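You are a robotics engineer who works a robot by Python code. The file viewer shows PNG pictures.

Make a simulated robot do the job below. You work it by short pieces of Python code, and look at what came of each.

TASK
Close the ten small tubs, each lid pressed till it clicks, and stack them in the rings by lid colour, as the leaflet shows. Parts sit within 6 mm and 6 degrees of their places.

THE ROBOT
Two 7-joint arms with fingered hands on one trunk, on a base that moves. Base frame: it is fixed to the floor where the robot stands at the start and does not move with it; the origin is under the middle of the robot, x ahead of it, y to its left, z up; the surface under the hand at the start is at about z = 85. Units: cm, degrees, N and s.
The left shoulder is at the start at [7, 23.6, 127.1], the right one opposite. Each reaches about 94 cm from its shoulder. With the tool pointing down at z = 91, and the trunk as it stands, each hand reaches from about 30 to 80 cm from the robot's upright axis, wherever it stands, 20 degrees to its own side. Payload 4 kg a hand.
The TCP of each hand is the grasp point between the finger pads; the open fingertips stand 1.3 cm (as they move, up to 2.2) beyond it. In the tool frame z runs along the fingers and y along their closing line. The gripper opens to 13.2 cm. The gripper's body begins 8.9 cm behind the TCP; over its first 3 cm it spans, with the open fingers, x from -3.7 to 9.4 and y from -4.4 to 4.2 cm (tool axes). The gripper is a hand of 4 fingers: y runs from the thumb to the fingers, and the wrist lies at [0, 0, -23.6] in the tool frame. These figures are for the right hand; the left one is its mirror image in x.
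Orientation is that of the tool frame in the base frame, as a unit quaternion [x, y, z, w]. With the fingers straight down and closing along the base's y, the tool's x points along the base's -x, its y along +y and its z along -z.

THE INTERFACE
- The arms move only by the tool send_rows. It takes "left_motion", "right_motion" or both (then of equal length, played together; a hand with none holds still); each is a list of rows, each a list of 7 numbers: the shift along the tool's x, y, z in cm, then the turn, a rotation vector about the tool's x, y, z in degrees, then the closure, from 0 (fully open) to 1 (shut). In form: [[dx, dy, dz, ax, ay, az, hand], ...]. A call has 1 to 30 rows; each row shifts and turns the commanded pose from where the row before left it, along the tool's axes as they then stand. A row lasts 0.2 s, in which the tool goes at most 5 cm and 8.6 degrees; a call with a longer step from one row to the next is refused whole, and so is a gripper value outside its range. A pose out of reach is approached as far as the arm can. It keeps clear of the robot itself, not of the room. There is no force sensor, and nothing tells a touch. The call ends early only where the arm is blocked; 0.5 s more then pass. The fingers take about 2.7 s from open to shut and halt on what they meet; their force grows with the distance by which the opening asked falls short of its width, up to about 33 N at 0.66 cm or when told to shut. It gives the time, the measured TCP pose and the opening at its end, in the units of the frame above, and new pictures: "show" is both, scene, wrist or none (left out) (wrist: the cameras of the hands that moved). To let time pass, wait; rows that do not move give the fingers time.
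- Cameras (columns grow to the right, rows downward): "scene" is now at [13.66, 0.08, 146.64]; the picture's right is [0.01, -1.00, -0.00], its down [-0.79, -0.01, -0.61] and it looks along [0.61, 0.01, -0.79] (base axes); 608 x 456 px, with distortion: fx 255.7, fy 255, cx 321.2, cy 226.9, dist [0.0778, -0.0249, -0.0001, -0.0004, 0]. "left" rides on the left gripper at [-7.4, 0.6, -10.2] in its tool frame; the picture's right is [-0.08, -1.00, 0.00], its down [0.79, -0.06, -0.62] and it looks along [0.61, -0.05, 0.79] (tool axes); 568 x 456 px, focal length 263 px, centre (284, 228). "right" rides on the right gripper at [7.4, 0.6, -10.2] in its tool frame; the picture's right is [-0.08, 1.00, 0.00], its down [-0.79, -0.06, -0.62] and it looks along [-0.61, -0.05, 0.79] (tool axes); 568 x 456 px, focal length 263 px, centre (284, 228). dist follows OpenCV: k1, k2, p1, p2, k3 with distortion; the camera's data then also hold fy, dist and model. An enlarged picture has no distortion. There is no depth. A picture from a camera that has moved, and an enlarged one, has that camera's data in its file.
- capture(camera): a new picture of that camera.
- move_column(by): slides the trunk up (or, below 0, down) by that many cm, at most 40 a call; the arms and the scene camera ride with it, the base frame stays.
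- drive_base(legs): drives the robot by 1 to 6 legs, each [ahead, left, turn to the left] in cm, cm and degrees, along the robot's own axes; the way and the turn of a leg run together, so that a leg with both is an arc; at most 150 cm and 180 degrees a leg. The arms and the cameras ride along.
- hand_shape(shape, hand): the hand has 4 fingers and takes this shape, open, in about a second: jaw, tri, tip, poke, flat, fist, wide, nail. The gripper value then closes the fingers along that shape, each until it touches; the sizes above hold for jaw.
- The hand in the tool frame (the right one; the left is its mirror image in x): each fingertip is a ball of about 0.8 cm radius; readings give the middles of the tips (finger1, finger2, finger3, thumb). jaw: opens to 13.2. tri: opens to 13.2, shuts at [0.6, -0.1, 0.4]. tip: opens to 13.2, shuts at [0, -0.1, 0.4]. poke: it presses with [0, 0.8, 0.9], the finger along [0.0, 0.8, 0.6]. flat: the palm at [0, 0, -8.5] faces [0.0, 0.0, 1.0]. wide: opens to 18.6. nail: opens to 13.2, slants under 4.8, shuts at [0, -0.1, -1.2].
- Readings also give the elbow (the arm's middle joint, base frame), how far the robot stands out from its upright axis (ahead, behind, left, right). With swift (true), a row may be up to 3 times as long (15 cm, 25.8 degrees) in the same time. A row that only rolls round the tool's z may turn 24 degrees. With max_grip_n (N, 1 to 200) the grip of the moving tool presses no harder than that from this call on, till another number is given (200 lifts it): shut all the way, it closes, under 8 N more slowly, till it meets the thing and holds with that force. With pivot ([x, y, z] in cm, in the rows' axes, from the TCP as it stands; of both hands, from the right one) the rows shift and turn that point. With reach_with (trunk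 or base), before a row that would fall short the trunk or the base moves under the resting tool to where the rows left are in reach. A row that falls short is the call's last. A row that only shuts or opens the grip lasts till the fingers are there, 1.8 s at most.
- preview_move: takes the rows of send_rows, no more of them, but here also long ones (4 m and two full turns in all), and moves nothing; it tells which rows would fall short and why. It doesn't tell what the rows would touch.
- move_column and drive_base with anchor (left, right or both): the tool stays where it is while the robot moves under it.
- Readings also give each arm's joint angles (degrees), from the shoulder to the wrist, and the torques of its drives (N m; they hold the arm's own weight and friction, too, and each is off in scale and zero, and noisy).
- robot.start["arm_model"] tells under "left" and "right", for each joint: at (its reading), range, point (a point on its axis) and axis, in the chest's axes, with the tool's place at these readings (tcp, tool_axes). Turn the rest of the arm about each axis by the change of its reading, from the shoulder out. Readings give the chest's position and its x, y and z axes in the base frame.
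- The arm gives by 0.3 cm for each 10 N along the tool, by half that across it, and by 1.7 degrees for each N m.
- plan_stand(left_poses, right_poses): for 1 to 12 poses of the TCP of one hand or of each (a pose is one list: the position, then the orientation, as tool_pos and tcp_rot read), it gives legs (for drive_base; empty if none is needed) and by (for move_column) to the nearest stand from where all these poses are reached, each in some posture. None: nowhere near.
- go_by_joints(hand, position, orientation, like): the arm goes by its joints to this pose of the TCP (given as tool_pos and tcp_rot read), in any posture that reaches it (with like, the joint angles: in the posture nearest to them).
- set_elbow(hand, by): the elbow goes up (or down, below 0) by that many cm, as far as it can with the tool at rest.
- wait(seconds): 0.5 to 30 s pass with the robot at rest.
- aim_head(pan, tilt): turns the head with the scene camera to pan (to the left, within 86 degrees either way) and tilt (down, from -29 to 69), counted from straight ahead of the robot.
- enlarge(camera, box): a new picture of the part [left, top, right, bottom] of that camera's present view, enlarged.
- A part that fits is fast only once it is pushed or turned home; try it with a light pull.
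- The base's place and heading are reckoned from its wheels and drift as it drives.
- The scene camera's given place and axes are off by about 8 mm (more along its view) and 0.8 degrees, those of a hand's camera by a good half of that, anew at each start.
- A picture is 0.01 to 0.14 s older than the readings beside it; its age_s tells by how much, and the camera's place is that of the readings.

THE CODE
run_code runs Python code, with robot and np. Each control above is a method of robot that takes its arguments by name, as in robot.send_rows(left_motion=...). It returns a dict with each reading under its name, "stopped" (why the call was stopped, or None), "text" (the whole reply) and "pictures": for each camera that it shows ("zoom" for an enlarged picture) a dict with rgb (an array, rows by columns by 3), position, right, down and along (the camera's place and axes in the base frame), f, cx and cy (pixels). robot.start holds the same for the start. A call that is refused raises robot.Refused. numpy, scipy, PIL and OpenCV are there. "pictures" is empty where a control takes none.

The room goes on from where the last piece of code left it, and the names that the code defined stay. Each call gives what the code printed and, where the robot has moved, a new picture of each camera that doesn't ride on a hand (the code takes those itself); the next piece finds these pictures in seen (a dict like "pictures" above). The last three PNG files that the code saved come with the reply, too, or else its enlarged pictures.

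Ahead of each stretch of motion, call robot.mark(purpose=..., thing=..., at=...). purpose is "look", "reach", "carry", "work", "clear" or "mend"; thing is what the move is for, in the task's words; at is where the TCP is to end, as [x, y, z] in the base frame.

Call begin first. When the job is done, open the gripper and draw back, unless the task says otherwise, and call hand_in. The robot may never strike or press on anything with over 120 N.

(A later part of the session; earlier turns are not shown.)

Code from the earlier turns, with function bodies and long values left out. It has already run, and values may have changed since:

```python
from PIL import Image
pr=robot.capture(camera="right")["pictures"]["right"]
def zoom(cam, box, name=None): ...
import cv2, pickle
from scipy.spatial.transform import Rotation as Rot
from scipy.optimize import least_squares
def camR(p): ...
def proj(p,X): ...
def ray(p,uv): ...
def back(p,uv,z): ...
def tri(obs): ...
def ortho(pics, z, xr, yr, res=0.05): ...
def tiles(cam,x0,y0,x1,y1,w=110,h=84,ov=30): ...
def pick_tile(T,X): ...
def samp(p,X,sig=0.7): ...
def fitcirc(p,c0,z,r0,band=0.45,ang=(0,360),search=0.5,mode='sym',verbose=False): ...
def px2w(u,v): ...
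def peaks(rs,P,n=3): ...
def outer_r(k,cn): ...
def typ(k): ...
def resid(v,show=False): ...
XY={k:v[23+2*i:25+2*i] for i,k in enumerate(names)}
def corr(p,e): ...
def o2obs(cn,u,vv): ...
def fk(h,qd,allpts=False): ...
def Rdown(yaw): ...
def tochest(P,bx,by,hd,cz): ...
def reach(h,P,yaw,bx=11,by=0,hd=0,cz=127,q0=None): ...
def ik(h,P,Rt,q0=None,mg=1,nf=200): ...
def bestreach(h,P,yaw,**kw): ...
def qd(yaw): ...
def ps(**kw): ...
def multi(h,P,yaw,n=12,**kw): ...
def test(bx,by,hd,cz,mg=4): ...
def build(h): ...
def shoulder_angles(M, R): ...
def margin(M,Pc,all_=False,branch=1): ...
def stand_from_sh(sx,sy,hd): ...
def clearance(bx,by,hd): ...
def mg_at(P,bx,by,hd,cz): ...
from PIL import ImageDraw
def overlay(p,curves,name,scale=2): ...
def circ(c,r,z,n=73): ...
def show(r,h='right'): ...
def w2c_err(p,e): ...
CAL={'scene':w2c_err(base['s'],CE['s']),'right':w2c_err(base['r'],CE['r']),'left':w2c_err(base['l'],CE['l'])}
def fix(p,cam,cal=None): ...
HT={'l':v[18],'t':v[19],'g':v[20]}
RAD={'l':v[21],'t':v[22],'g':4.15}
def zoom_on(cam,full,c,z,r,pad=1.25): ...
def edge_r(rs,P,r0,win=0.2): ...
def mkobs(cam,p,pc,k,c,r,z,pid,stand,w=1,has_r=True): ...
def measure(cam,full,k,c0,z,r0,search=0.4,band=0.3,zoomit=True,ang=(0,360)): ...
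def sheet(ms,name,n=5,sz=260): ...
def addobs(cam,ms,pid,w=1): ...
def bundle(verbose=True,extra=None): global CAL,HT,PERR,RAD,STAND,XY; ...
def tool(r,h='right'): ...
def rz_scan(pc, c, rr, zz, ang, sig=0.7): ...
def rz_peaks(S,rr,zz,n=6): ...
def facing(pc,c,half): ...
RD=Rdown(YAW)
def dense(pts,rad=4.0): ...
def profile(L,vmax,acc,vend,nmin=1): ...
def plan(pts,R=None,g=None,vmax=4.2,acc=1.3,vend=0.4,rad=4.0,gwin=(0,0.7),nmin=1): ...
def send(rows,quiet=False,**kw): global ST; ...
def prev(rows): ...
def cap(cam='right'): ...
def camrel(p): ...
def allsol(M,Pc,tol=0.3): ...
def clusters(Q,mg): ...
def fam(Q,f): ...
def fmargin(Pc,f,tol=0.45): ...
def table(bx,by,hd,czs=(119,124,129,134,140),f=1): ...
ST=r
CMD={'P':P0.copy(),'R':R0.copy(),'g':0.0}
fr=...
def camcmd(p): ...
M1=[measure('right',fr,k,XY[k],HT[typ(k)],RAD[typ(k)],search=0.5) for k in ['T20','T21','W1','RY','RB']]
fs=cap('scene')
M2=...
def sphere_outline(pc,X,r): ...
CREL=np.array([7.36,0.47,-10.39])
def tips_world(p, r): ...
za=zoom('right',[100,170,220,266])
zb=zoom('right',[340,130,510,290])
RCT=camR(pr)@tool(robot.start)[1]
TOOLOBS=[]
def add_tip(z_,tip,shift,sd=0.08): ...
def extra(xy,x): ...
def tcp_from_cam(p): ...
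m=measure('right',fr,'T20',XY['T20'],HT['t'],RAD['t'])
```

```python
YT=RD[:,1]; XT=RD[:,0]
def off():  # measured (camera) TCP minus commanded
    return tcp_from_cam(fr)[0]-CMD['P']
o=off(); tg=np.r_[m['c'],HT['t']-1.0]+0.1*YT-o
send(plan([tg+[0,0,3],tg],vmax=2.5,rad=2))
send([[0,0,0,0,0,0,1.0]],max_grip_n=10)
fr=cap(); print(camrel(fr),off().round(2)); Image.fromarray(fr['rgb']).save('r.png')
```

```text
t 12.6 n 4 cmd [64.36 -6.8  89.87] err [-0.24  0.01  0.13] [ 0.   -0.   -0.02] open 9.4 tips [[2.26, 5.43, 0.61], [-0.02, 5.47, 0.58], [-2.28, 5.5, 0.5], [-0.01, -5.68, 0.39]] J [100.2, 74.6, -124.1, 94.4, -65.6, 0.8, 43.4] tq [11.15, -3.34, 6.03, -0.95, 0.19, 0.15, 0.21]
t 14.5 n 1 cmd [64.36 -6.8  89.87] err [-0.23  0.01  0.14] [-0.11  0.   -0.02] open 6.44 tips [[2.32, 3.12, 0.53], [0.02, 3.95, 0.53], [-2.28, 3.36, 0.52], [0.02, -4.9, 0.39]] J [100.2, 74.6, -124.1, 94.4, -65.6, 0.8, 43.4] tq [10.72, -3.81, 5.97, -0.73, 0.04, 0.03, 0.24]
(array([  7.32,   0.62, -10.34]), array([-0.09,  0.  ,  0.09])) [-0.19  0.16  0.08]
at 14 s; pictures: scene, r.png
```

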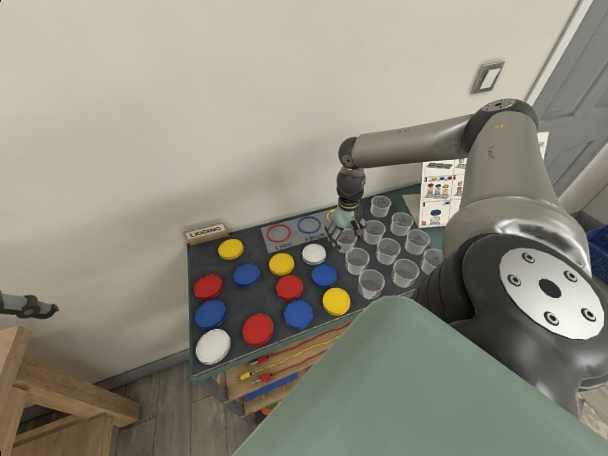

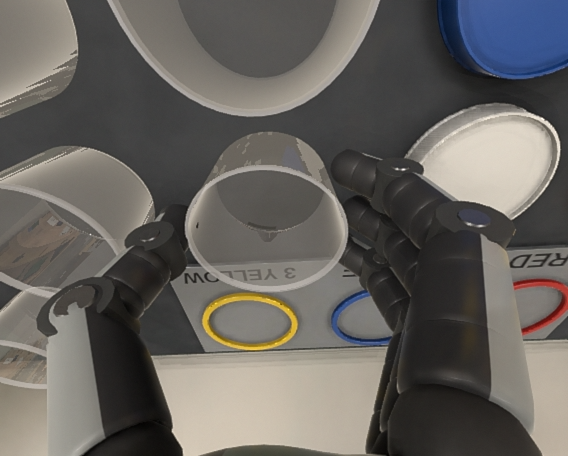

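```python
def tipcircle(r=None):
    T=np.array((r or ST)['right_fingertips'])
    s=least_squares(lambda x:np.linalg.norm(T[:,:2]-x[:2],axis=1)-x[2],[0,0,4.5]); return s.x.round(2),s.fun.round(2)
def totool(p,X):
    P,R=tcp_from_cam(p); return R.T@(np.array(X)-P)
print(tipcircle())
m=measure('right',fr,'T20',XY['T20'],HT['t'],RAD['t'],search=0.6); print(m['c'],m['r'],totool(fr,np.r_[m['c'],HT['t']]).round(2))
m2=measure('right',fr,'RY',XY['RY'],HT['g'],4.25); print(m2['c'],m2['r'])
z_=zoom('right',[170,120,370,300]); pc=fix(z_,'right')
overlay(pc,[(circ(m['c'],RAD['t'],HT['t']),'lime'),(circ(m['c'],3.4,HT['t']-4.8),'red')],'a.png')
z_=zoom('right',[180,150,280,230],'b.png'); z_=zoom('right',[260,220,360,300],'c.png')
```

```text
(array([-0.17, -0.49,  4.41]), array([-0.02,  0.04, -0.02,  0.  ]))
[64.44936124 -7.17046514] 3.6009158919052497 [-0.31 -0.51 -1.14]
[ 77.69761569 -11.04641996] 4.220898630649318
at 14 s; pictures: a.png, b.png, c.png
```

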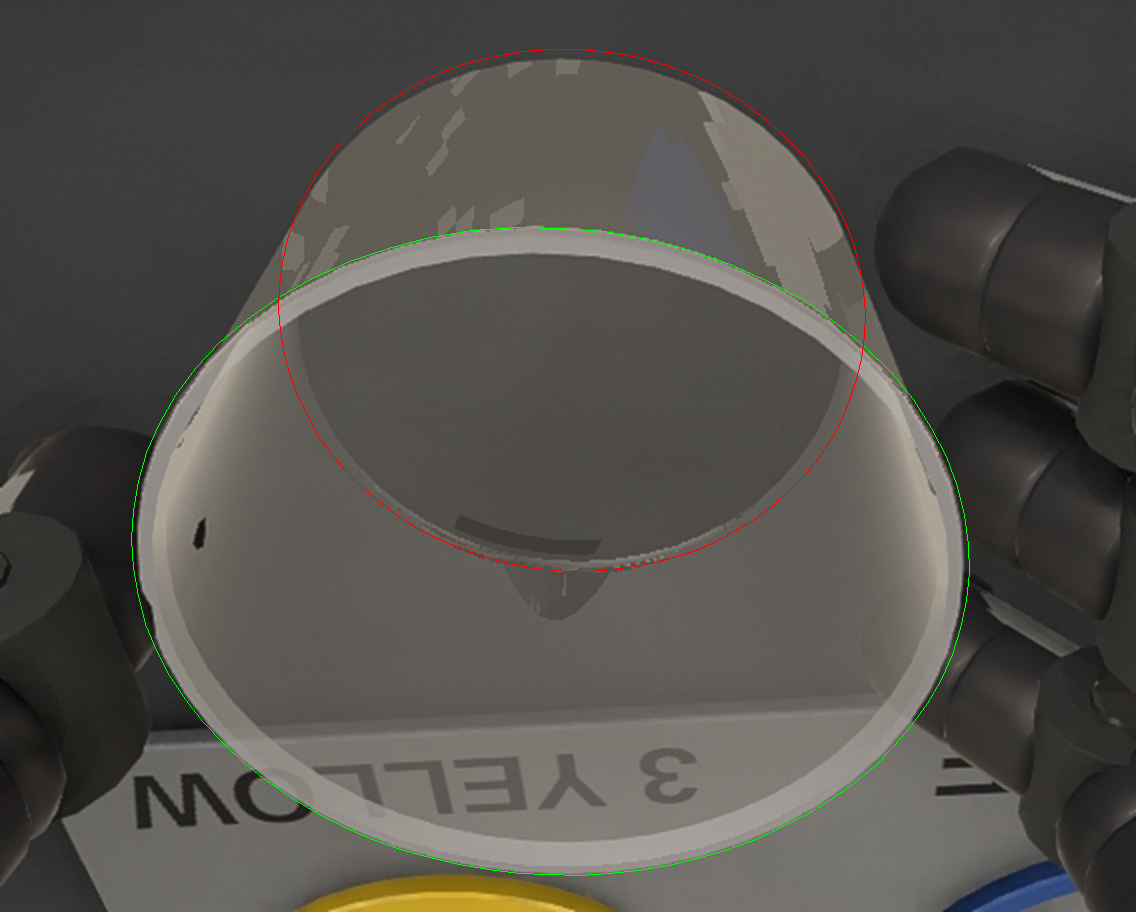

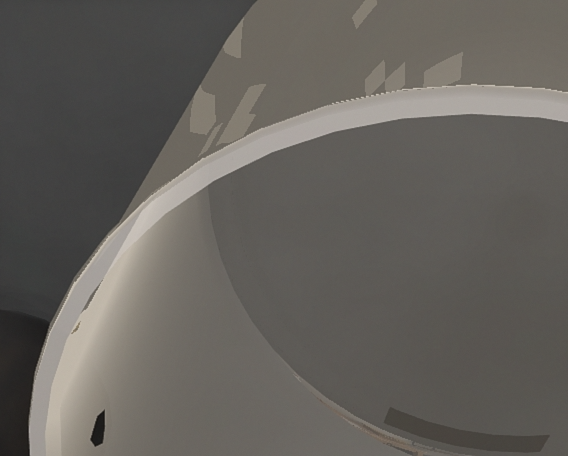

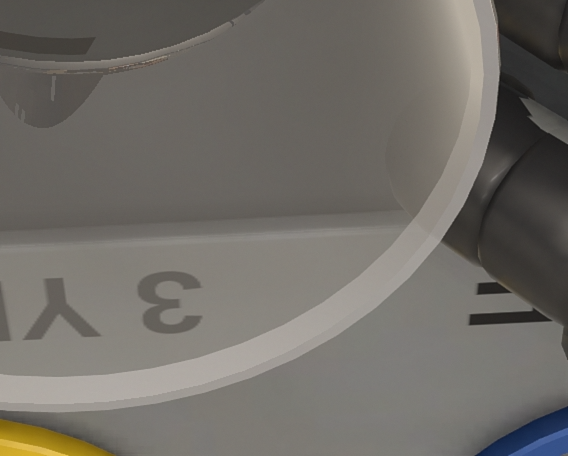

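```python
HELD=np.array([-0.25,-0.5,-1.14])   # rim centre in tool frame
TUBH=4.8; RAD['t']=3.62
rr=np.arange(3.4,4.6,.02); zz=np.arange(86,87.6,.04); pc=m2['pc']; c=m2['c']; a=facing(pc,c,0)[0]
print('near',rz_peaks(rz_scan(pc,c,rr,zz,(a-85,a+85)),rr,zz,6)); print('far',rz_peaks(rz_scan(pc,c,rr,zz,(a+95,a+265)),rr,zz,6))
def tcp_for(c,z,held): return np.r_[c,z]-RD@held
tg=tcp_for(XY['RB'],86.6+TUBH,HELD)
robot.mark(purpose="carry",thing="tub to the blue ring",at=[float(x) for x in tg.round(1)])
rows=plan([CMD['P']+[0,0,3.5],tg+[0,0,3.2],tg+[0,0,1.3]],rad=2.5,vmax=3.5)
t=prev(rows); print(t.split('\n')[0])
if 'short' not in t:
    send(rows); fr=cap(); print(camrel(fr),off().round(2)); Image.fromarray(fr['rgb']).save('r.png')
    zoom('right',[160,90,380,300],'a.png')
```

```text
near [(86.88, 3.73, 4.26), (86.84, 4.21, -4.25), (86.52, 4.23, -2.8), (86.44, 4.33, 1.71), (86.64, 4.57, 1.53), (86.32, 3.99, -1.35)]
far [(86.84, 3.71, 3.71), (86.88, 4.19, -3.66), (86.92, 3.59, 2.8), (87.0, 3.45, 2.16), (86.52, 3.69, 1.86), (86.48, 3.75, 1.79)]
every row is in reach
t 16.8 n 9 cmd [78.08  0.8  91.56] err [-0.2  -0.1   0.07] [ 0.   -0.   -0.02] open 5.98 tips [[2.27, 2.53, 0.49], [-0.01, 3.66, 0.57], [-2.29, 3.29, 0.6], [-0.03, -4.48, 0.36]] J [93.5, 47.2, -121.0, 58.4, -66.3, 16.5, 38.3] tq [17.14, -1.74, 4.61, -2.72, 0.15, 0.16, 0.21]
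(array([  7.31,   0.62, -10.34]), array([-0.06,  0.12,  0.01])) [-0.15  0.02  0.01]
at 17 s; pictures: scene, r.png, a.png
```

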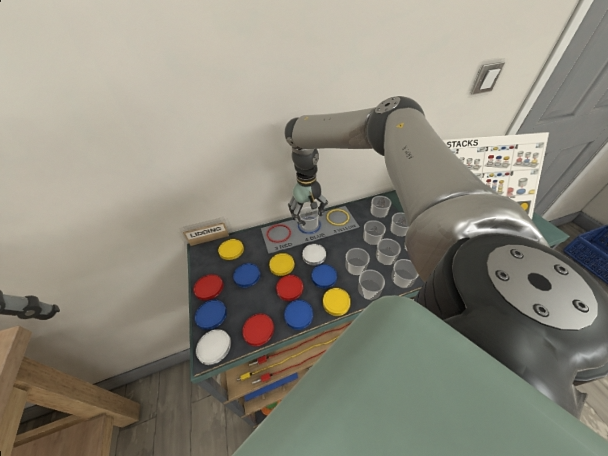

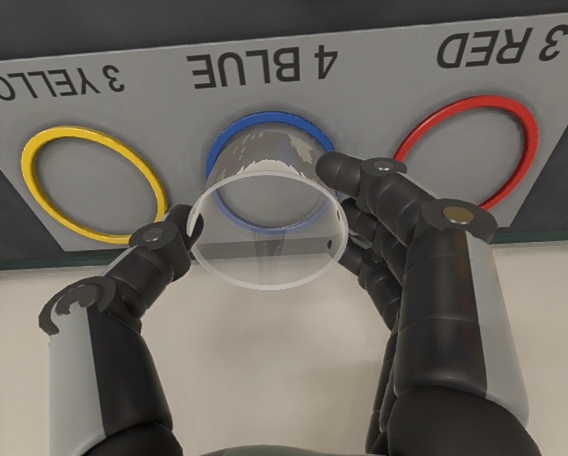

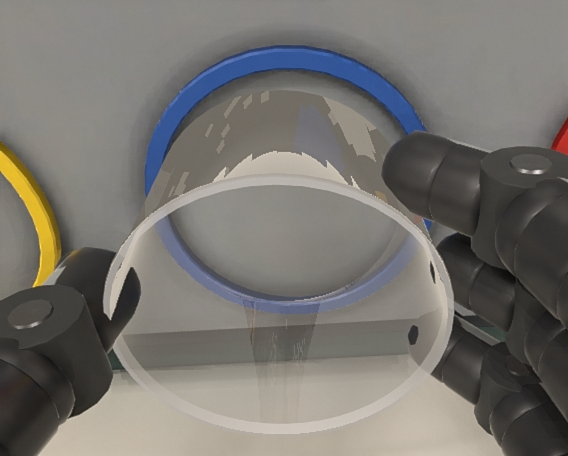

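```python
def frame_of(tilt):
    return Rot.from_rotvec(np.radians([tilt[0],tilt[1],0])).as_matrix()
def cpts(x,r,dz,th):  # x = cx,cy,cz,tilt about base x, tilt about base y
    return x[:3]+np.c_[r*np.cos(th),r*np.sin(th),np.full(len(th),dz)]@frame_of(x[3:5]).T
def find_edges(pc,x,r,dz,th,win,sign,chan=None,sig=1.0,minc=0.6):
    # search along the picture normal; sign = +1 brighter outside, -1 darker outside, 0 any
    uv=proj(pc,cpts(x,r,dz,th)); t=proj(pc,cpts(x,r,dz,th+0.01))-uv; n=np.c_[t[:,1],-t[:,0]]; n/=np.linalg.norm(n,axis=1,keepdims=True)
    out=proj(pc,cpts(x,r+0.1,dz,th))-uv; n*=np.sign((n*out).sum(1))[:,None]
    sc=pc['f']/np.linalg.norm(x[:3]-pc['position']); s=np.arange(-win*sc,win*sc+.01,0.25)
    key='_f%.1f'%sig
    if key not in pc: pc[key]=cv2.GaussianBlur(pc['rgb'].astype(np.float32),(0,0),sig)
    U=(uv[:,None]+n[:,None]*s[None,:,None]-0.5).astype(np.float32); I=cv2.remap(pc[key],U[...,0],U[...,1],cv2.INTER_LINEAR,borderMode=cv2.BORDER_REPLICATE)
    if chan is None and sign==0: g=np.linalg.norm(I[:,4:]-I[:,:-4],axis=-1)/1.7
    else:
        I=I.mean(-1) if chan is None else chan(I); g=I[:,4:]-I[:,:-4]; g=g*sign if sign else abs(g)
    i=g.argmax(1); k=np.arange(len(th)); h,w=pc['rgb'].shape[:2]
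    ok=(g[k,i]>minc)&(i>0)&(i<g.shape[1]-1)&(uv[:,0]>3)&(uv[:,1]>3)&(uv[:,0]<w-3)&(uv[:,1]<h-3)
    return [(th[j],r,dz,uv[j]+n[j]*s[2:-2][i[j]],n[j],sc) for j in k[ok]]
def fit3d(pcs,x0,specs,wins=(0.3,0.15,0.08,0.05),free=(0,1,2,3,4),prior=None):
    # specs: (r,dz,(a0,a1) degrees from the side facing the camera,sign,chan)
    x=np.array(x0,float); free=list(free); pcs=pcs if isinstance(pcs,list) else [pcs]
    for win in wins:
        E=[]
        for pc in pcs:
            a=np.arctan2(pc['position'][1]-x[1],pc['position'][0]-x[0])
            for r,dz,ang,sign,chan in specs:
                th=a+np.radians(np.concatenate([np.arange(u,w,2.0) for u,w in np.reshape(ang,(-1,2))])); e=find_edges(pc,x,r,dz,th,win,sign,chan)
                if e: E.append((pc,r,dz,np.array([q[0] for q in e]),np.array([q[3] for q in e]),np.array([q[4] for q in e]),e[0][5]))
        def res(y):
            xx=x.copy(); xx[free]=y
            out=[((proj(pc,cpts(xx,r,dz,th))-uv)*n).sum(1)/sc for pc,r,dz,th,uv,n,sc in E]
            return np.concatenate(out)
        s=least_squares(res,x[free],loss='cauchy',f_scale=max(win/6,0.012)); x[free]=s.x
    return x,E,(round(float(np.median(abs(s.fun))),3),int((abs(s.fun)<0.03).sum()),len(s.fun))
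def draw_fit(pc,items,name,scale=2):
    im=Image.fromarray(pc['rgb']).resize((pc['rgb'].shape[1]*scale,pc['rgb'].shape[0]*scale),Image.LANCZOS); d=ImageDraw.Draw(im)
    for x,E in items:
        for p_,r,dz,th,uv,n,sc in E:
            if p_ is not pc: continue
            for u in uv*scale: d.ellipse([u[0]-1.5,u[1]-1.5,u[0]+1.5,u[1]+1.5],fill='red')
            d.line([tuple(u) for u in proj(pc,cpts(x,r,dz,np.linspace(0,2*np.pi,120)))*scale],fill='lime')
    im.save(name)
sat=lambda I:I.max(-1)-I.min(-1)
TUBSPEC=[(3.44,0,(-60,60),+1,None),(3.60,0,(110,250),0,None),(3.60,0,((-110,-70),(70,110)),0,None),(3.38,-4.8,(-70,70),0,None)]
RINGSPEC=[(4.2,-0.33,(-60,60),-1,sat),(3.72,0,(-60,60),+1,sat),(4.2,0,(100,260),-1,sat),(3.72,-0.33,(120,240),+1,sat)]
z_=zoom('right',[170,95,375,300]); pc=fix(z_,'right'); P,R=tcp_from_cam(z_)
xt,Et,q1=fit3d(pc,np.r_[P+R@HELD,0,0],TUBSPEC); print('tub',xt.round(2),q1,'in tool',totool(z_,xt[:3]).round(2),'foot',cpts(xt,0,-4.8,np.zeros(1)).round(2),tipcircle())
xr,Er,q2=fit3d(pc,np.r_[XY['RB'],86.86,0,0],RINGSPEC,free=(0,1,2)); print('ring',xr.round(2),q2)
draw_fit(pc,[(xt,Et),(xr,Er)],'a.png')
for k in('RY','RR'):
    p_=fix(zoom_on('right',fr,XY[k],86.86,4.3),'right'); x_,E_,q_=fit3d(p_,np.r_[XY[k],86.86,0,0],RINGSPEC,free=(0,1,2)); print(k,x_.round(2),q_,XY[k].round(2))
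draw_fit(p_,[(x_,E_)],'b.png')
```

```text
tub [78.47  0.29 92.48 -1.04  2.13] (0.008, 163, 178) in tool [-0.57 -0.49 -0.91] foot [[78.29  0.21 87.68]] (array([-0.56, -0.42,  4.1 ]), array([-0.01,  0.02, -0.01,  0.  ]))
ring [78.46  0.39 86.85  0.    0.  ] (0.009, 226, 229)
RY [ 77.81 -10.97  86.89   0.     0.  ] (0.008, 245, 246) [ 77.84 -11.19]
RR [79.09 11.78 86.86  0.    0.  ] (0.007, 170, 170) [78.89 11.75]
at 17 s; pictures: a.png, b.png
```

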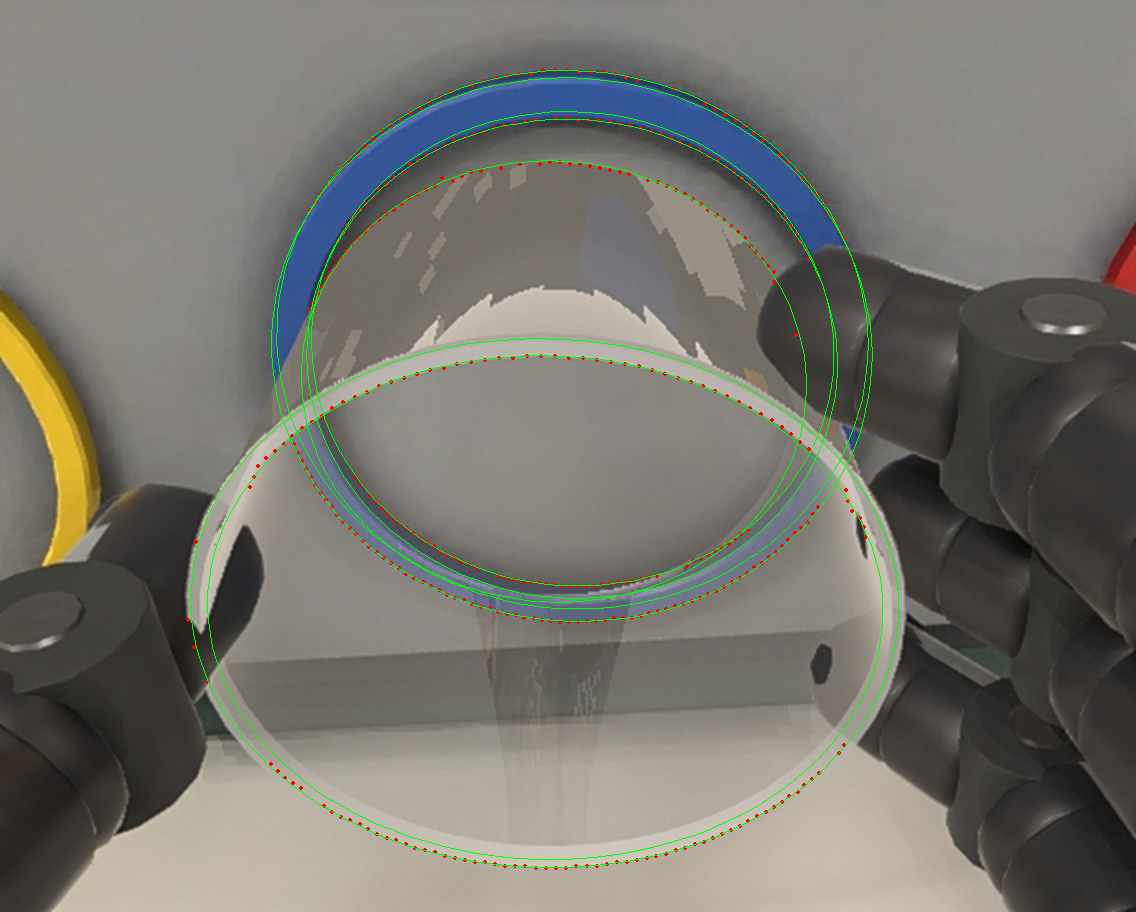

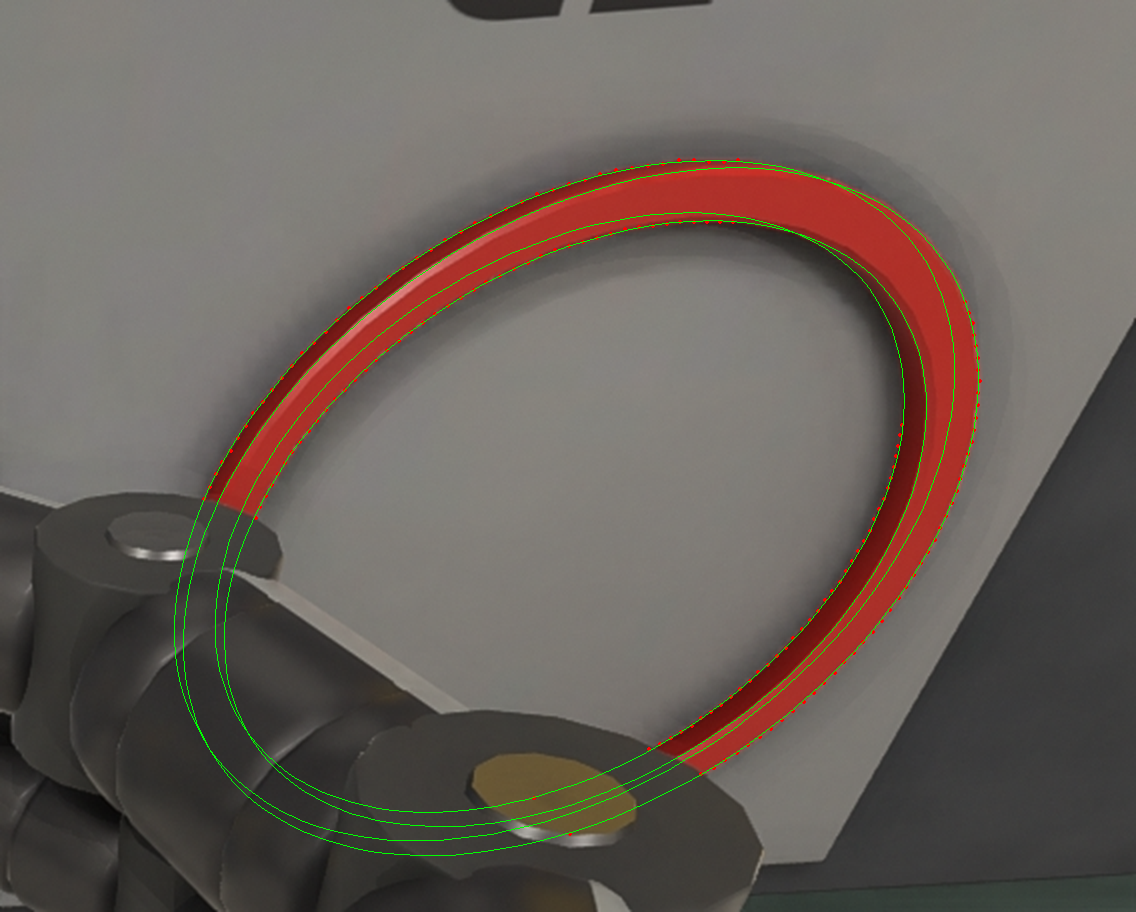

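```python
foot=cpts(xt,0,-4.8,np.zeros(1))[0]; d=np.r_[xr[:2],xr[2]-0.33]-foot; print(d.round(2))
P1=CMD['P'].copy()
send(plan([P1+[d[0],d[1],-0.4],P1+d],vmax=0.6,rad=0.3))
fr=cap(); z_=zoom('right',[170,95,375,300]); pc=fix(z_,'right'); P,R=tcp_from_cam(z_); print(off().round(2))
x1,E1,q1=fit3d(pc,np.r_[xt[:3]+d,xt[3:]],TUBSPEC); print('tub',x1.round(2),q1,'foot',cpts(x1,0,-4.8,np.zeros(1)).round(2))
x2,E2,q2=fit3d(pc,xr,RINGSPEC,free=(0,1,2)); print('ring',x2.round(2),q2)
draw_fit(pc,[(x1,E1),(x2,E2)],'a.png')
```

```text
[ 0.17  0.18 -1.16]
t 17.8 n 3 cmd [78.25  0.98 90.4 ] err [-0.09  0.12  0.15] [ 0.    0.11 -0.02] open 5.98 tips [[2.27, 2.53, 0.49], [-0.01, 3.66, 0.57], [-2.29, 3.29, 0.6], [-0.03, -4.48, 0.36]] J [91.9, 46.1, -120.9, 56.7, -65.3, 16.8, 38.2] tq [17.29, -0.95, 4.68, -2.56, 0.15, -0.04, 0.26]
[-0.11  0.09  0.25]
tub [78.57  0.6  91.56  0.97  4.69] (0.01, 149, 166) foot [[78.18  0.68 86.78]]
ring [78.36  0.33 87.03  0.    0.  ] (0.008, 195, 196)
at 18 s; pictures: scene, a.png
```

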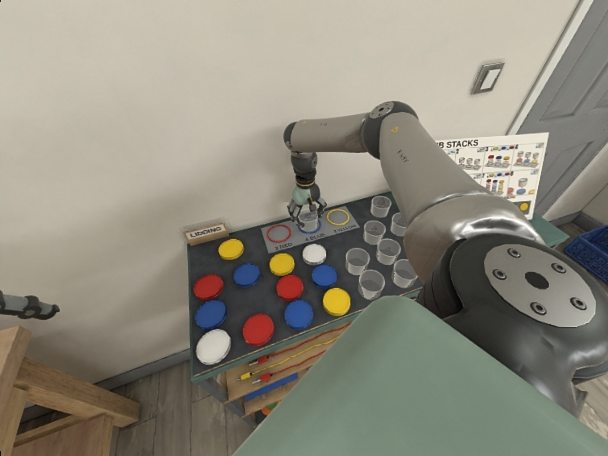

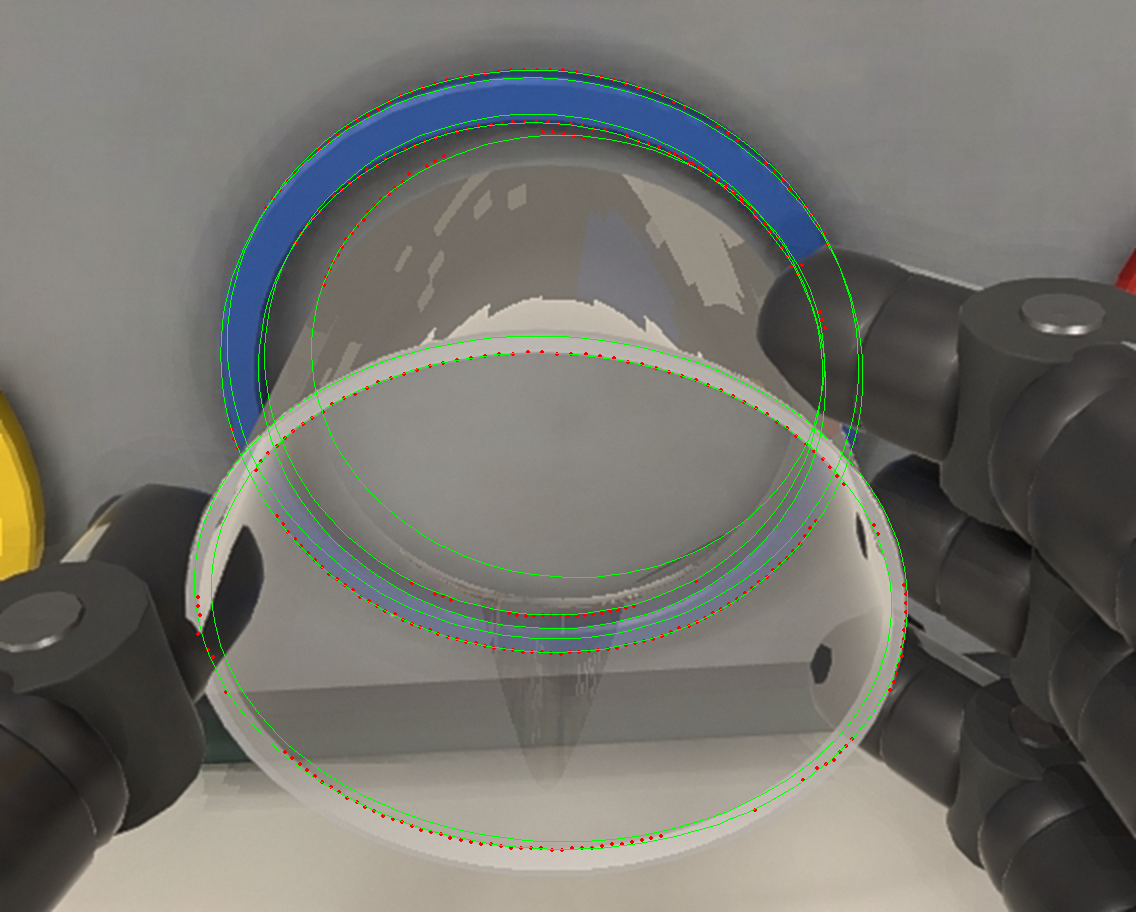

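```python
robot.mark(purpose="clear",thing="tub in the blue ring",at=[float(x) for x in (CMD['P']+[0,0,5]).round(1)])
send([[0,0,0,0,0,0,0.28]])
fr=cap(); z_=zoom('right',[170,95,375,300]); pc=fix(z_,'right'); P,R=tcp_from_cam(z_); print(off().round(2))
x2,E2,q2=fit3d(pc,xr,RINGSPEC,free=(0,1,2)); print('ring',x2.round(2),q2)
RIMSPEC=[(3.44,0,(-60,60),+1,None),(3.60,0,(110,250),0,None),(3.60,0,((-110,-70),(70,110)),0,None)]
x1,E1,q1=fit3d(pc,np.r_[x2[:2]+[0.1,0.1],x2[2]-0.33+4.8,0,0],RIMSPEC,free=(0,1,2),wins=(0.2,0.1,0.05)); print('tub',x1.round(2),q1,(x1-x2).round(2))
draw_fit(pc,[(x1,E1),(x2,E2)],'a.png')
```

```text
t 19.6 n 1 cmd [78.25  0.98 90.4 ] err [-0.08  0.1   0.11] [ 0.    0.11 -0.14] open 9.55 tips [[2.31, 5.46, 0.51], [0.0, 5.53, 0.49], [-2.33, 5.49, 0.46], [0.0, -5.76, 0.41]] J [91.9, 46.0, -120.9, 56.6, -65.2, 16.8, 38.2] tq [17.78, -1.26, 4.67, -2.76, 0.1, 0.08, 0.24]
[-0.1   0.07  0.21]
ring [78.36  0.33 86.98  0.    0.  ] (0.007, 195, 196)
tub [78.86  0.44 90.93  0.    0.  ] (0.006, 126, 139) [0.51 0.11 3.95 0.   0.  ]
at 20 s; pictures: scene, a.png
```

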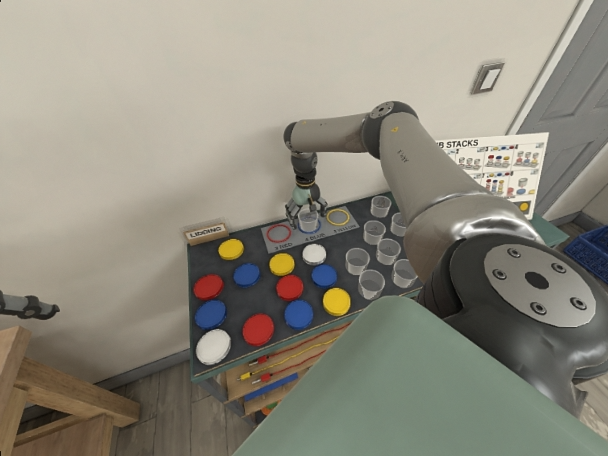

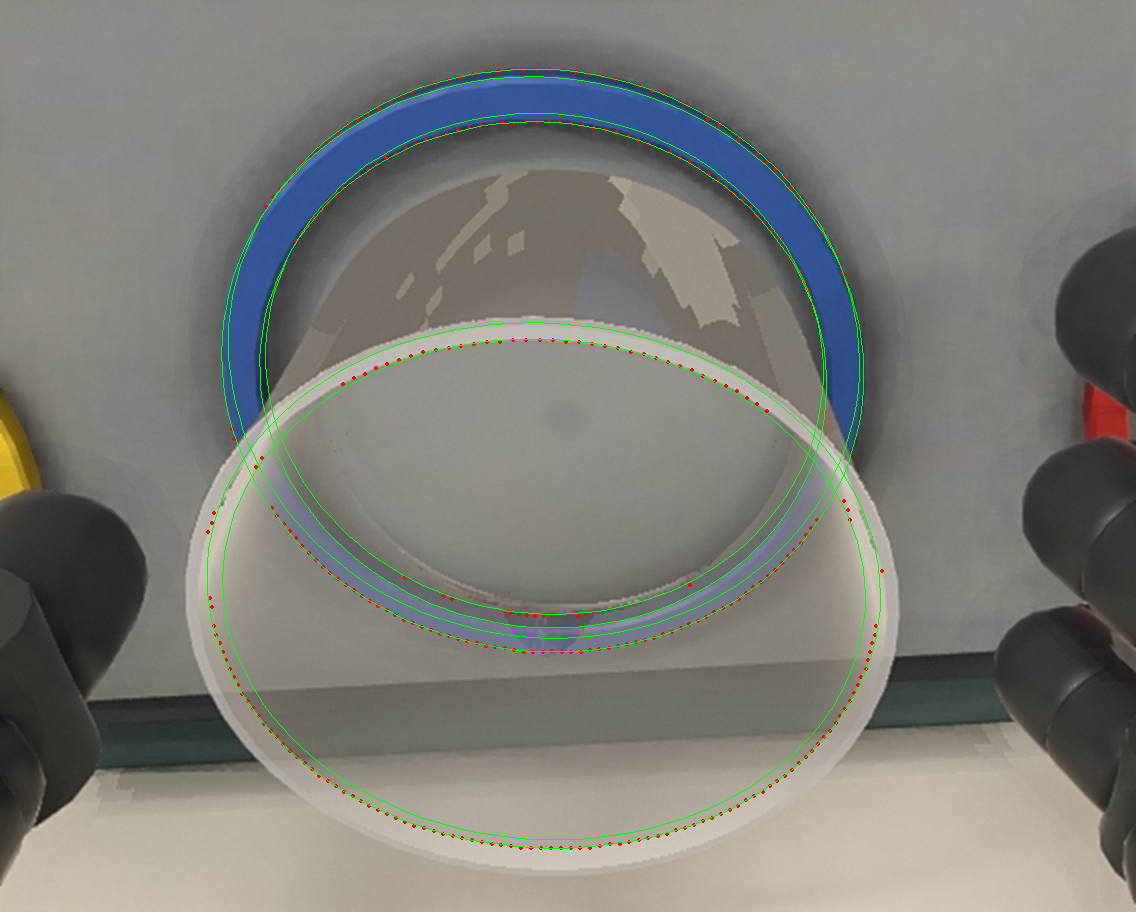

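```python
def rimspec(ri=3.44,h=0.2,ro=3.60): return [(ri,0,(-56,56),+1,None),(ri,-h,(80,280),+1,None),(ro,0,((-125,-72),(72,125)),-1,None)]
for ri in(3.42,3.44,3.46):
  for h in(0.15,0.2,0.25,0.3):
    x1,E1,q1=fit3d(pc,np.r_[x2[:2]+[0.1,0.1],x2[2]-0.33+4.8,0,0],rimspec(ri,h),free=(0,1,2),wins=(0.2,0.1,0.05))
    res_=np.concatenate([((proj(p_,cpts(x1,r,dz,th))-uv)*n).sum(1)/sc for p_,r,dz,th,uv,n,sc in E1])
    print(ri,h,(x1-x2).round(2),q1,np.sqrt(np.mean(np.minimum(res_**2,.03**2))).round(4))
```

```text
3.42 0.15 [0.21 0.18 4.52 0.   0.  ] (0.006, 167, 175) 0.0122
3.42 0.2 [0.19 0.18 4.59 0.   0.  ] (0.006, 191, 200) 0.0115
3.42 0.25 [0.17 0.19 4.65 0.   0.  ] (0.004, 203, 204) 0.0086
3.42 0.3 [0.14 0.19 4.71 0.   0.  ] (0.006, 170, 190) 0.0142
3.44 0.15 [0.26 0.16 4.46 0.   0.  ] (0.006, 153, 159) 0.0109
3.44 0.2 [0.23 0.17 4.53 0.   0.  ] (0.005, 165, 177) 0.0117
3.44 0.25 [0.2  0.18 4.6  0.   0.  ] (0.004, 204, 204) 0.0091
3.44 0.3 [0.18 0.18 4.66 0.   0.  ] (0.006, 201, 203) 0.0101
3.46 0.15 [0.31 0.15 4.41 0.   0.  ] (0.007, 153, 154) 0.0102
3.46 0.2 [0.28 0.16 4.47 0.   0.  ] (0.005, 151, 155) 0.0083
3.46 0.25 [0.25 0.17 4.55 0.   0.  ] (0.006, 181, 193) 0.0132
3.46 0.3 [0.22 0.17 4.62 0.   0.  ] (0.004, 202, 204) 0.0081
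at 20 s; pictures: none, as the robot has not moved
```

```python
RIMSPEC=rimspec(3.43,0.25); TUBH=4.9
STACK={'B':[x1[:3]-x2[:3]]}
fs=cap('scene')
for k in('T21','T10','T11','T22','T32','W1'):
    m=measure('scene',fs,k,XY[k],HT[typ(k)],RAD[typ(k)],search=0.5); print(k,(m['c']-XY[k]).round(2),round(m['r'],2),round(float(m['s'])))
zoom('scene',[262,170,363,246],'a.png');
```

```text
T21 [-0.05 -0.01] 3.66 264
T10 [-0.02 -0.07] 3.64 268
T11 [-0.02 -0.06] 3.64 227
T22 [-0.06 -0.02] 3.67 77
T32 [ 0.03 -0.06] 3.69 272
W1 [-0.01 -0.03] 3.82 436
at 20 s; pictures: a.png
```

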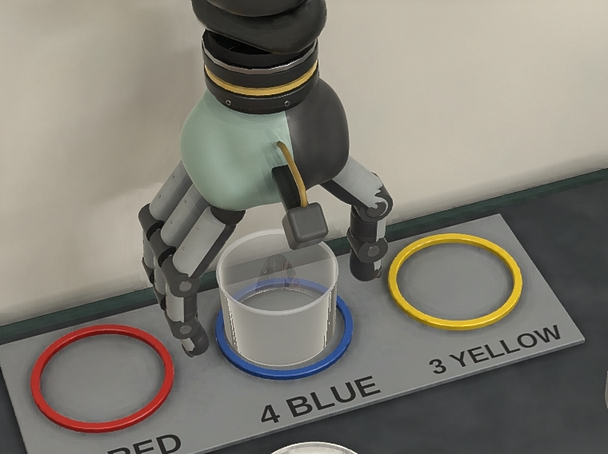

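```python
s0=fix(robot.start['pictures']['scene'],'scene'); r0=fix(pr,'right')
print(tri([(s0,(443,228)),(r0,(183,203))])); print(tri([(s0,(445,187)),(r0,(182,275))]))
# leaflet plane from the bottom edge and a printed feature (the "2")
print(tri([(s0,(516,139)),(r0,(42,362))]))
zoom('scene',[360,120,500,240],'a.png');
```

```text
(array([ 59.94562688, -35.77516401,  87.30696453]), [np.float64(0.010472723659564436), np.float64(0.010472723659569206)])
(array([ 81.1638771 , -43.61228923,  83.625407  ]), [np.float64(0.04186781308582029), np.float64(0.04186781308582821)])
(array([ 65.15113861, -44.57525918, 111.66660841]), [np.float64(1.3518437051068684), np.float64(1.3518437051068908)])
at 20 s; pictures: a.png
```

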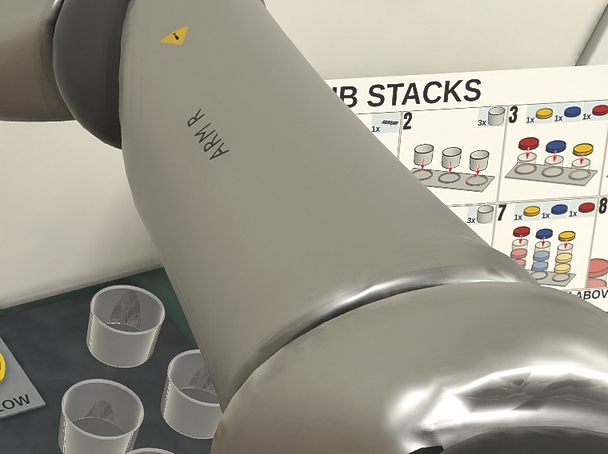

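```python
OFF=np.array([-0.1,0.06,0.14]); GT=0.33; ZRIM=91.15
def go(pts,**kw):
    sk={k:kw.pop(k) for k in('max_grip_n','quiet') if k in kw}
    rows=plan(pts,**kw); t=prev(rows)
    if 'short' in t: print(t); raise RuntimeError('out of reach')
    return send(rows,**sk)
def mark(p,thing,at): robot.mark(purpose=p,thing=thing,at=[float(x) for x in np.round(at,1)])
def handpic(box=(165,90,385,305)):
    global fr,PC
    z_=zoom('right',list(box)); PC=fix(z_,'right'); PC['raw']=z_; fr=z_; return PC
def fit_rim(pc,x0,free=(0,1,2),coarse=True):
    x0=np.array(x0,float)
    if coarse:
        c,rs,P,s=fitcirc(pc,x0[:2],x0[2],3.52,band=0.35,search=0.6); x0[:2]=c
    return fit3d(pc,x0,RIMSPEC,free=free,wins=(0.2,0.1,0.05))
def reach_tub(k,via,depth=0.75):
    tg=np.r_[XY[k],ZRIM-depth]+0.3*YT-OFF; mark("reach","tub",tg)
    go(list(via)+[tg+[0,0,5.5],tg],g=GT,rad=3.5,gwin=(0.2,0.6))
    pc=handpic(); x,E,q=fit_rim(pc,np.r_[XY[k],ZRIM,0,0]); draw_fit(pc,[(x,E)],'a.png')
    print('tub',x.round(2),q,'in tool',totool(fr,x[:3]).round(2),'off',off().round(2)); return x
xk=reach_tub('T32',[CMD['P']+[0,0,6]])
```

```text
t 23.3 n 13 cmd [ 74.44 -27.21  90.26] err [ 0.14 -0.14  0.32] [ 0.01  0.23 -0.02] open 8.73 tips [[2.31, 5.16, 0.56], [-0.02, 5.22, 0.44], [-2.27, 5.19, 0.47], [0.05, -5.34, 0.37]] J [82.8, 54.9, -133.0, 23.9, -60.4, 41.0, 6.2] tq [13.8, 1.98, 1.47, -5.39, -0.01, 0.1, 0.18]
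tub [ 74.21 -27.64  91.13   0.     0.  ] (0.004, 203, 203) in tool [ 0.21 -0.31 -0.62] off [-0.01 -0.13  0.24]
at 23 s; pictures: scene, a.png
```

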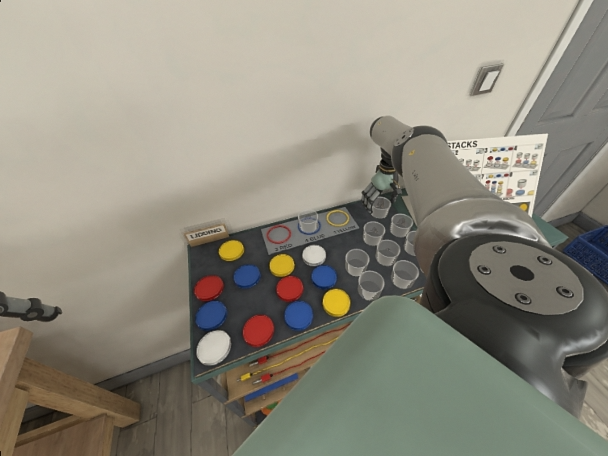

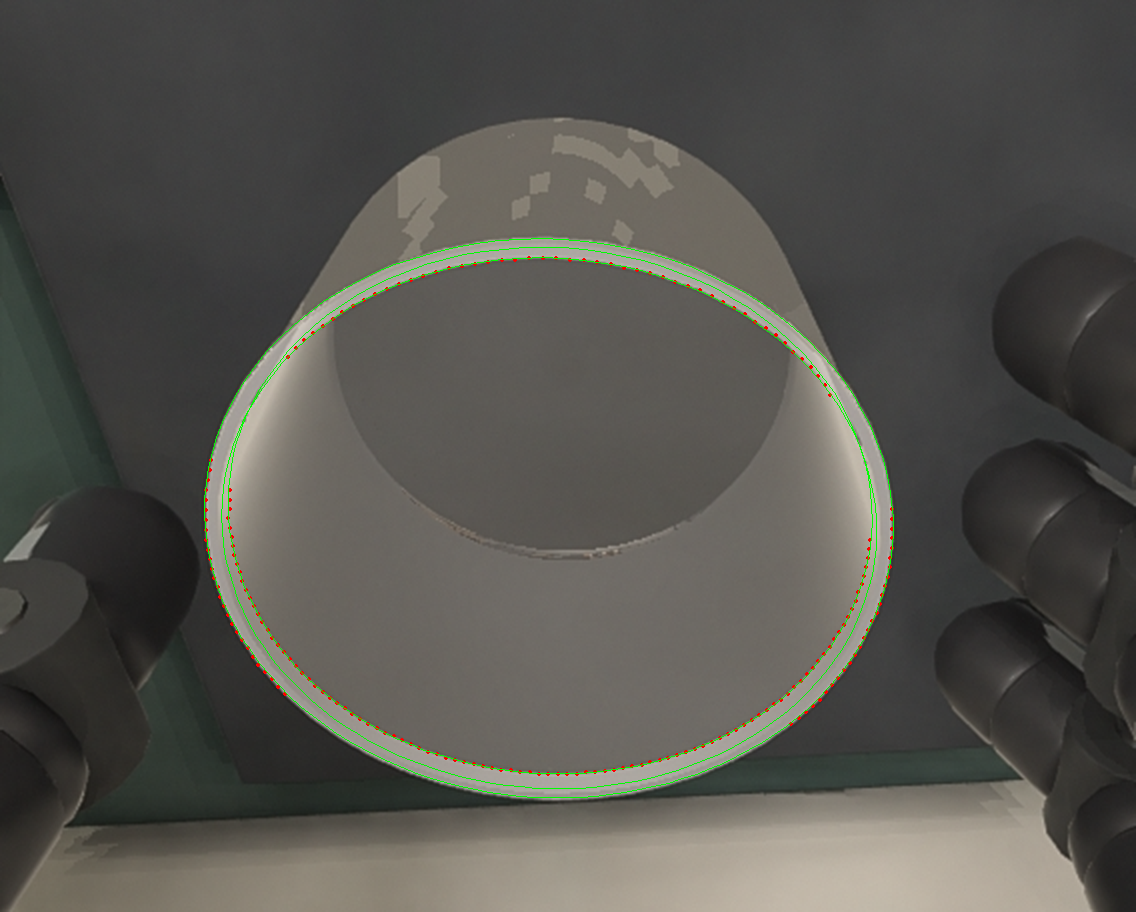

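```python
def grip(n): 
    send([[0,0,0,0,0,0,1.0]],max_grip_n=n); print('tipcircle',tipcircle())
FOOT=[(3.38,-TUBH,(-62,62),0,None)]
def held_tub(guess_tool=None,foot=False):
    pc=PC; P,R=tcp_from_cam(fr); tc=tipcircle()[0]
    g=np.array([tc[0],tc[1],HZ]) if guess_tool is None else guess_tool
    x,E,q=fit3d(pc,np.r_[P+R@g,0,0],RIMSPEC,free=(0,1,2),wins=(0.25,0.15))
    x,E,q=fit3d(pc,x,RIMSPEC,wins=(0.12,0.08,0.05))
    ft=cpts(x,0,-TUBH,np.zeros(1))[0]
    print('held',x.round(2),q,'in tool',totool(fr,x[:3]).round(2),'foot',ft.round(2),'tips',tc)
    return x,E,ft
grip(6); HZ=-0.6
pc=handpic(); xt,Et,ft=held_tub()
HELD=totool(fr,xt[:3])
tg=tcp_for(np.array([77.8,-11.05]),86.55+TUBH,HELD)-OFF; mark("carry","tub to the yellow ring",tg)
go([CMD['P']+[0,0,3.2],tg+[0,0,3.0],tg+[0,0,1.1]],rad=2.5,vmax=3.5)
pc=handpic(); xt,Et,ft=held_tub()
xr,Er,q2=fit3d(pc,np.r_[XY['RY'],86.86,0,0],RINGSPEC,free=(0,1,2)); print('ring',xr.round(2),q2)
draw_fit(pc,[(xt,Et),(xr,Er)],'a.png')
```

```text
t 25.0 n 1 cmd [ 74.44 -27.21  90.26] err [ 0.11 -0.13  0.31] [ 0.01  0.23 -0.14] open 6.32 tips [[2.28, 3.19, 0.51], [0.03, 4.02, 0.52], [-2.33, 2.96, 0.52], [-0.02, -4.64, 0.29]] J [82.8, 54.9, -133.0, 23.9, -60.4, 41.1, 6.2] tq [13.36, 1.52, 1.58, -5.66, 0.13, 0.03, 0.25]
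tipcircle (array([ 0.15, -0.38,  4.25]), array([-0.09,  0.16, -0.08,  0.01]))
held [ 7.425e+01 -2.771e+01  9.110e+01 -6.000e-02 -5.000e-02] (0.004, 194, 194) in tool [ 0.14 -0.39 -0.6 ] foot [ 74.25 -27.72  86.2 ] tips [ 0.15 -0.38  4.25]
t 27.2 n 9 cmd [ 78.06 -10.73  91.81] err [-0.23  0.32  0.21] [-0.1   0.35 -0.14] open 6.11 tips [[2.4, 3.24, 0.5], [0.02, 3.96, 0.52], [-2.29, 3.1, 0.44], [0.03, -4.49, 0.43]] J [89.4, 53.9, -116.0, 47.6, -69.4, 17.2, 21.2] tq [16.15, -0.55, 4.29, -2.61, 0.13, 0.13, 0.22]
held [ 7.768e+01 -1.089e+01  9.271e+01 -1.800e-01 -9.000e-02] (0.004, 186, 187) in tool [ 0.14 -0.33 -0.6 ] foot [ 77.69 -10.91  87.81] tips [ 0.16 -0.29  4.2 ]
ring [ 77.82 -11.24  86.96   0.     0.  ] (0.005, 259, 259)
at 27 s; pictures: scene, a.png
```

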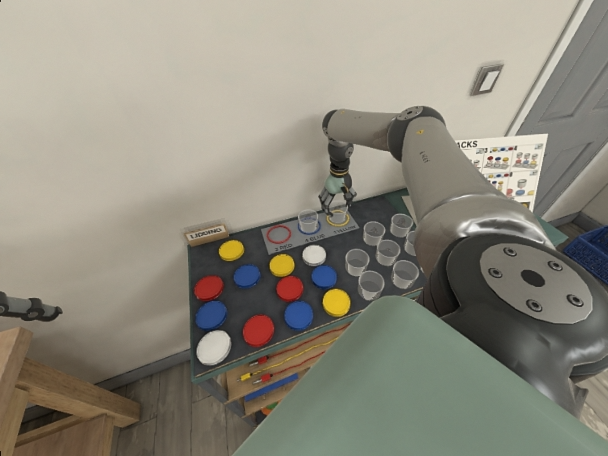

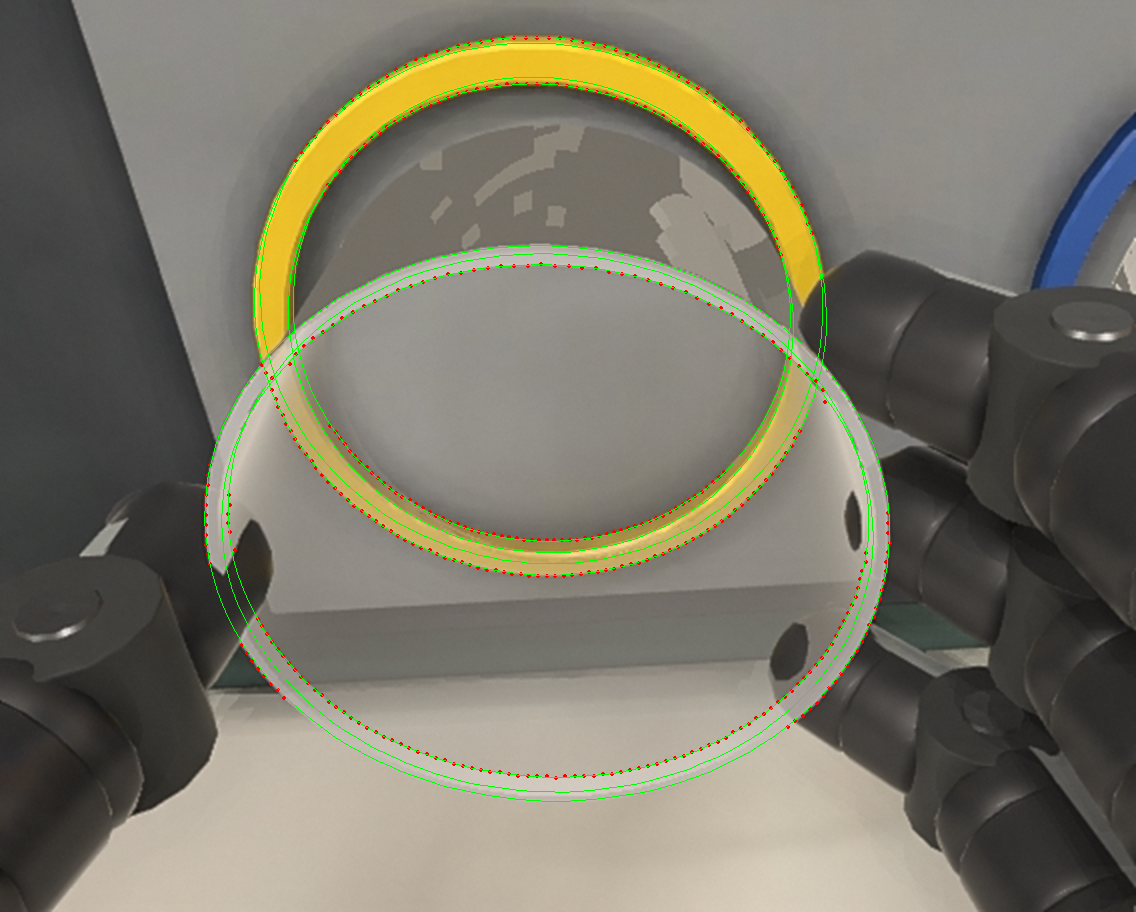

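```python
np.set_printoptions(suppress=True,linewidth=160)
def lower(d,extra=0.03):
    P1=CMD['P'].copy(); d=np.array(d)-[0,0,extra]; print('lower by',d.round(2))
    send(plan([P1+[d[0],d[1],0.35*d[2]],P1+d],vmax=0.6,rad=0.3))
lower(np.r_[xr[:2],xr[2]-0.33]-ft)
pc=handpic(); xt,Et,ft=held_tub(); xr,Er,q2=fit3d(pc,xr,RINGSPEC,free=(0,1,2)); print('ring',xr.round(2),q2,'rel',(xt[:3]-xr[:3]).round(2))
if np.linalg.norm(xt[:2]-xr[:2])<0.25:
    mark("clear","tub in the yellow ring",CMD['P']+[0,0,5])
    send([[0,0,0,0,0,0,GT]])
    pc=handpic(); xt,Et,q=fit_rim(pc,np.r_[xt[:3],0,0],coarse=False); xr,Er,q2=fit3d(pc,xr,RINGSPEC,free=(0,1,2)); print('free tub',xt.round(2),q,'rel',(xt[:3]-xr[:3]).round(2))
    STACK['Y']=[xt[:3]-xr[:3]]
draw_fit(pc,[(xt,Et),(xr,Er)],'a.png')
```

```text
lower by [ 0.13 -0.33 -1.21]
t 28.2 n 3 cmd [ 78.19 -11.06  90.6 ] err [-0.27  0.    0.23] [ 0.01  0.23 -0.14] open 6.11 tips [[2.28, 3.18, 0.53], [0.02, 3.96, 0.52], [-2.3, 3.04, 0.55], [0.03, -4.49, 0.43]] J [87.4, 52.7, -116.4, 44.6, -68.0, 18.6, 20.1] tq [14.74, -0.65, 3.53, -3.01, 0.14, 0.22, 0.22]
held [ 77.83 -11.33  91.48  -0.1   -0.21] (0.004, 187, 188) in tool [ 0.15 -0.34 -0.67] foot [ 77.85 -11.34  86.58] tips [ 0.1  -0.31  4.17]
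ring [ 77.77 -11.14  86.89   0.     0.  ] (0.007, 259, 259) rel [ 0.07 -0.19  4.59]
t 29.8 n 1 cmd [ 78.19 -11.06  90.6 ] err [-0.11 -0.12  0.05] [ 0.01  0.23 -0.14] open 8.79 tips [[2.3, 5.06, 0.5], [-0.01, 5.19, 0.51], [-2.29, 5.25, 0.45], [0.05, -5.51, 0.42]] J [87.4, 52.8, -116.4, 44.6, -67.9, 18.6, 20.1] tq [16.12, 0.12, 3.96, -2.85, 0.05, 0.04, 0.23]
free tub [ 77.76 -11.44  91.56   0.     0.  ] (0.003, 202, 202) rel [ 0.06 -0.19  4.61]
at 30 s; pictures: scene, a.png
```

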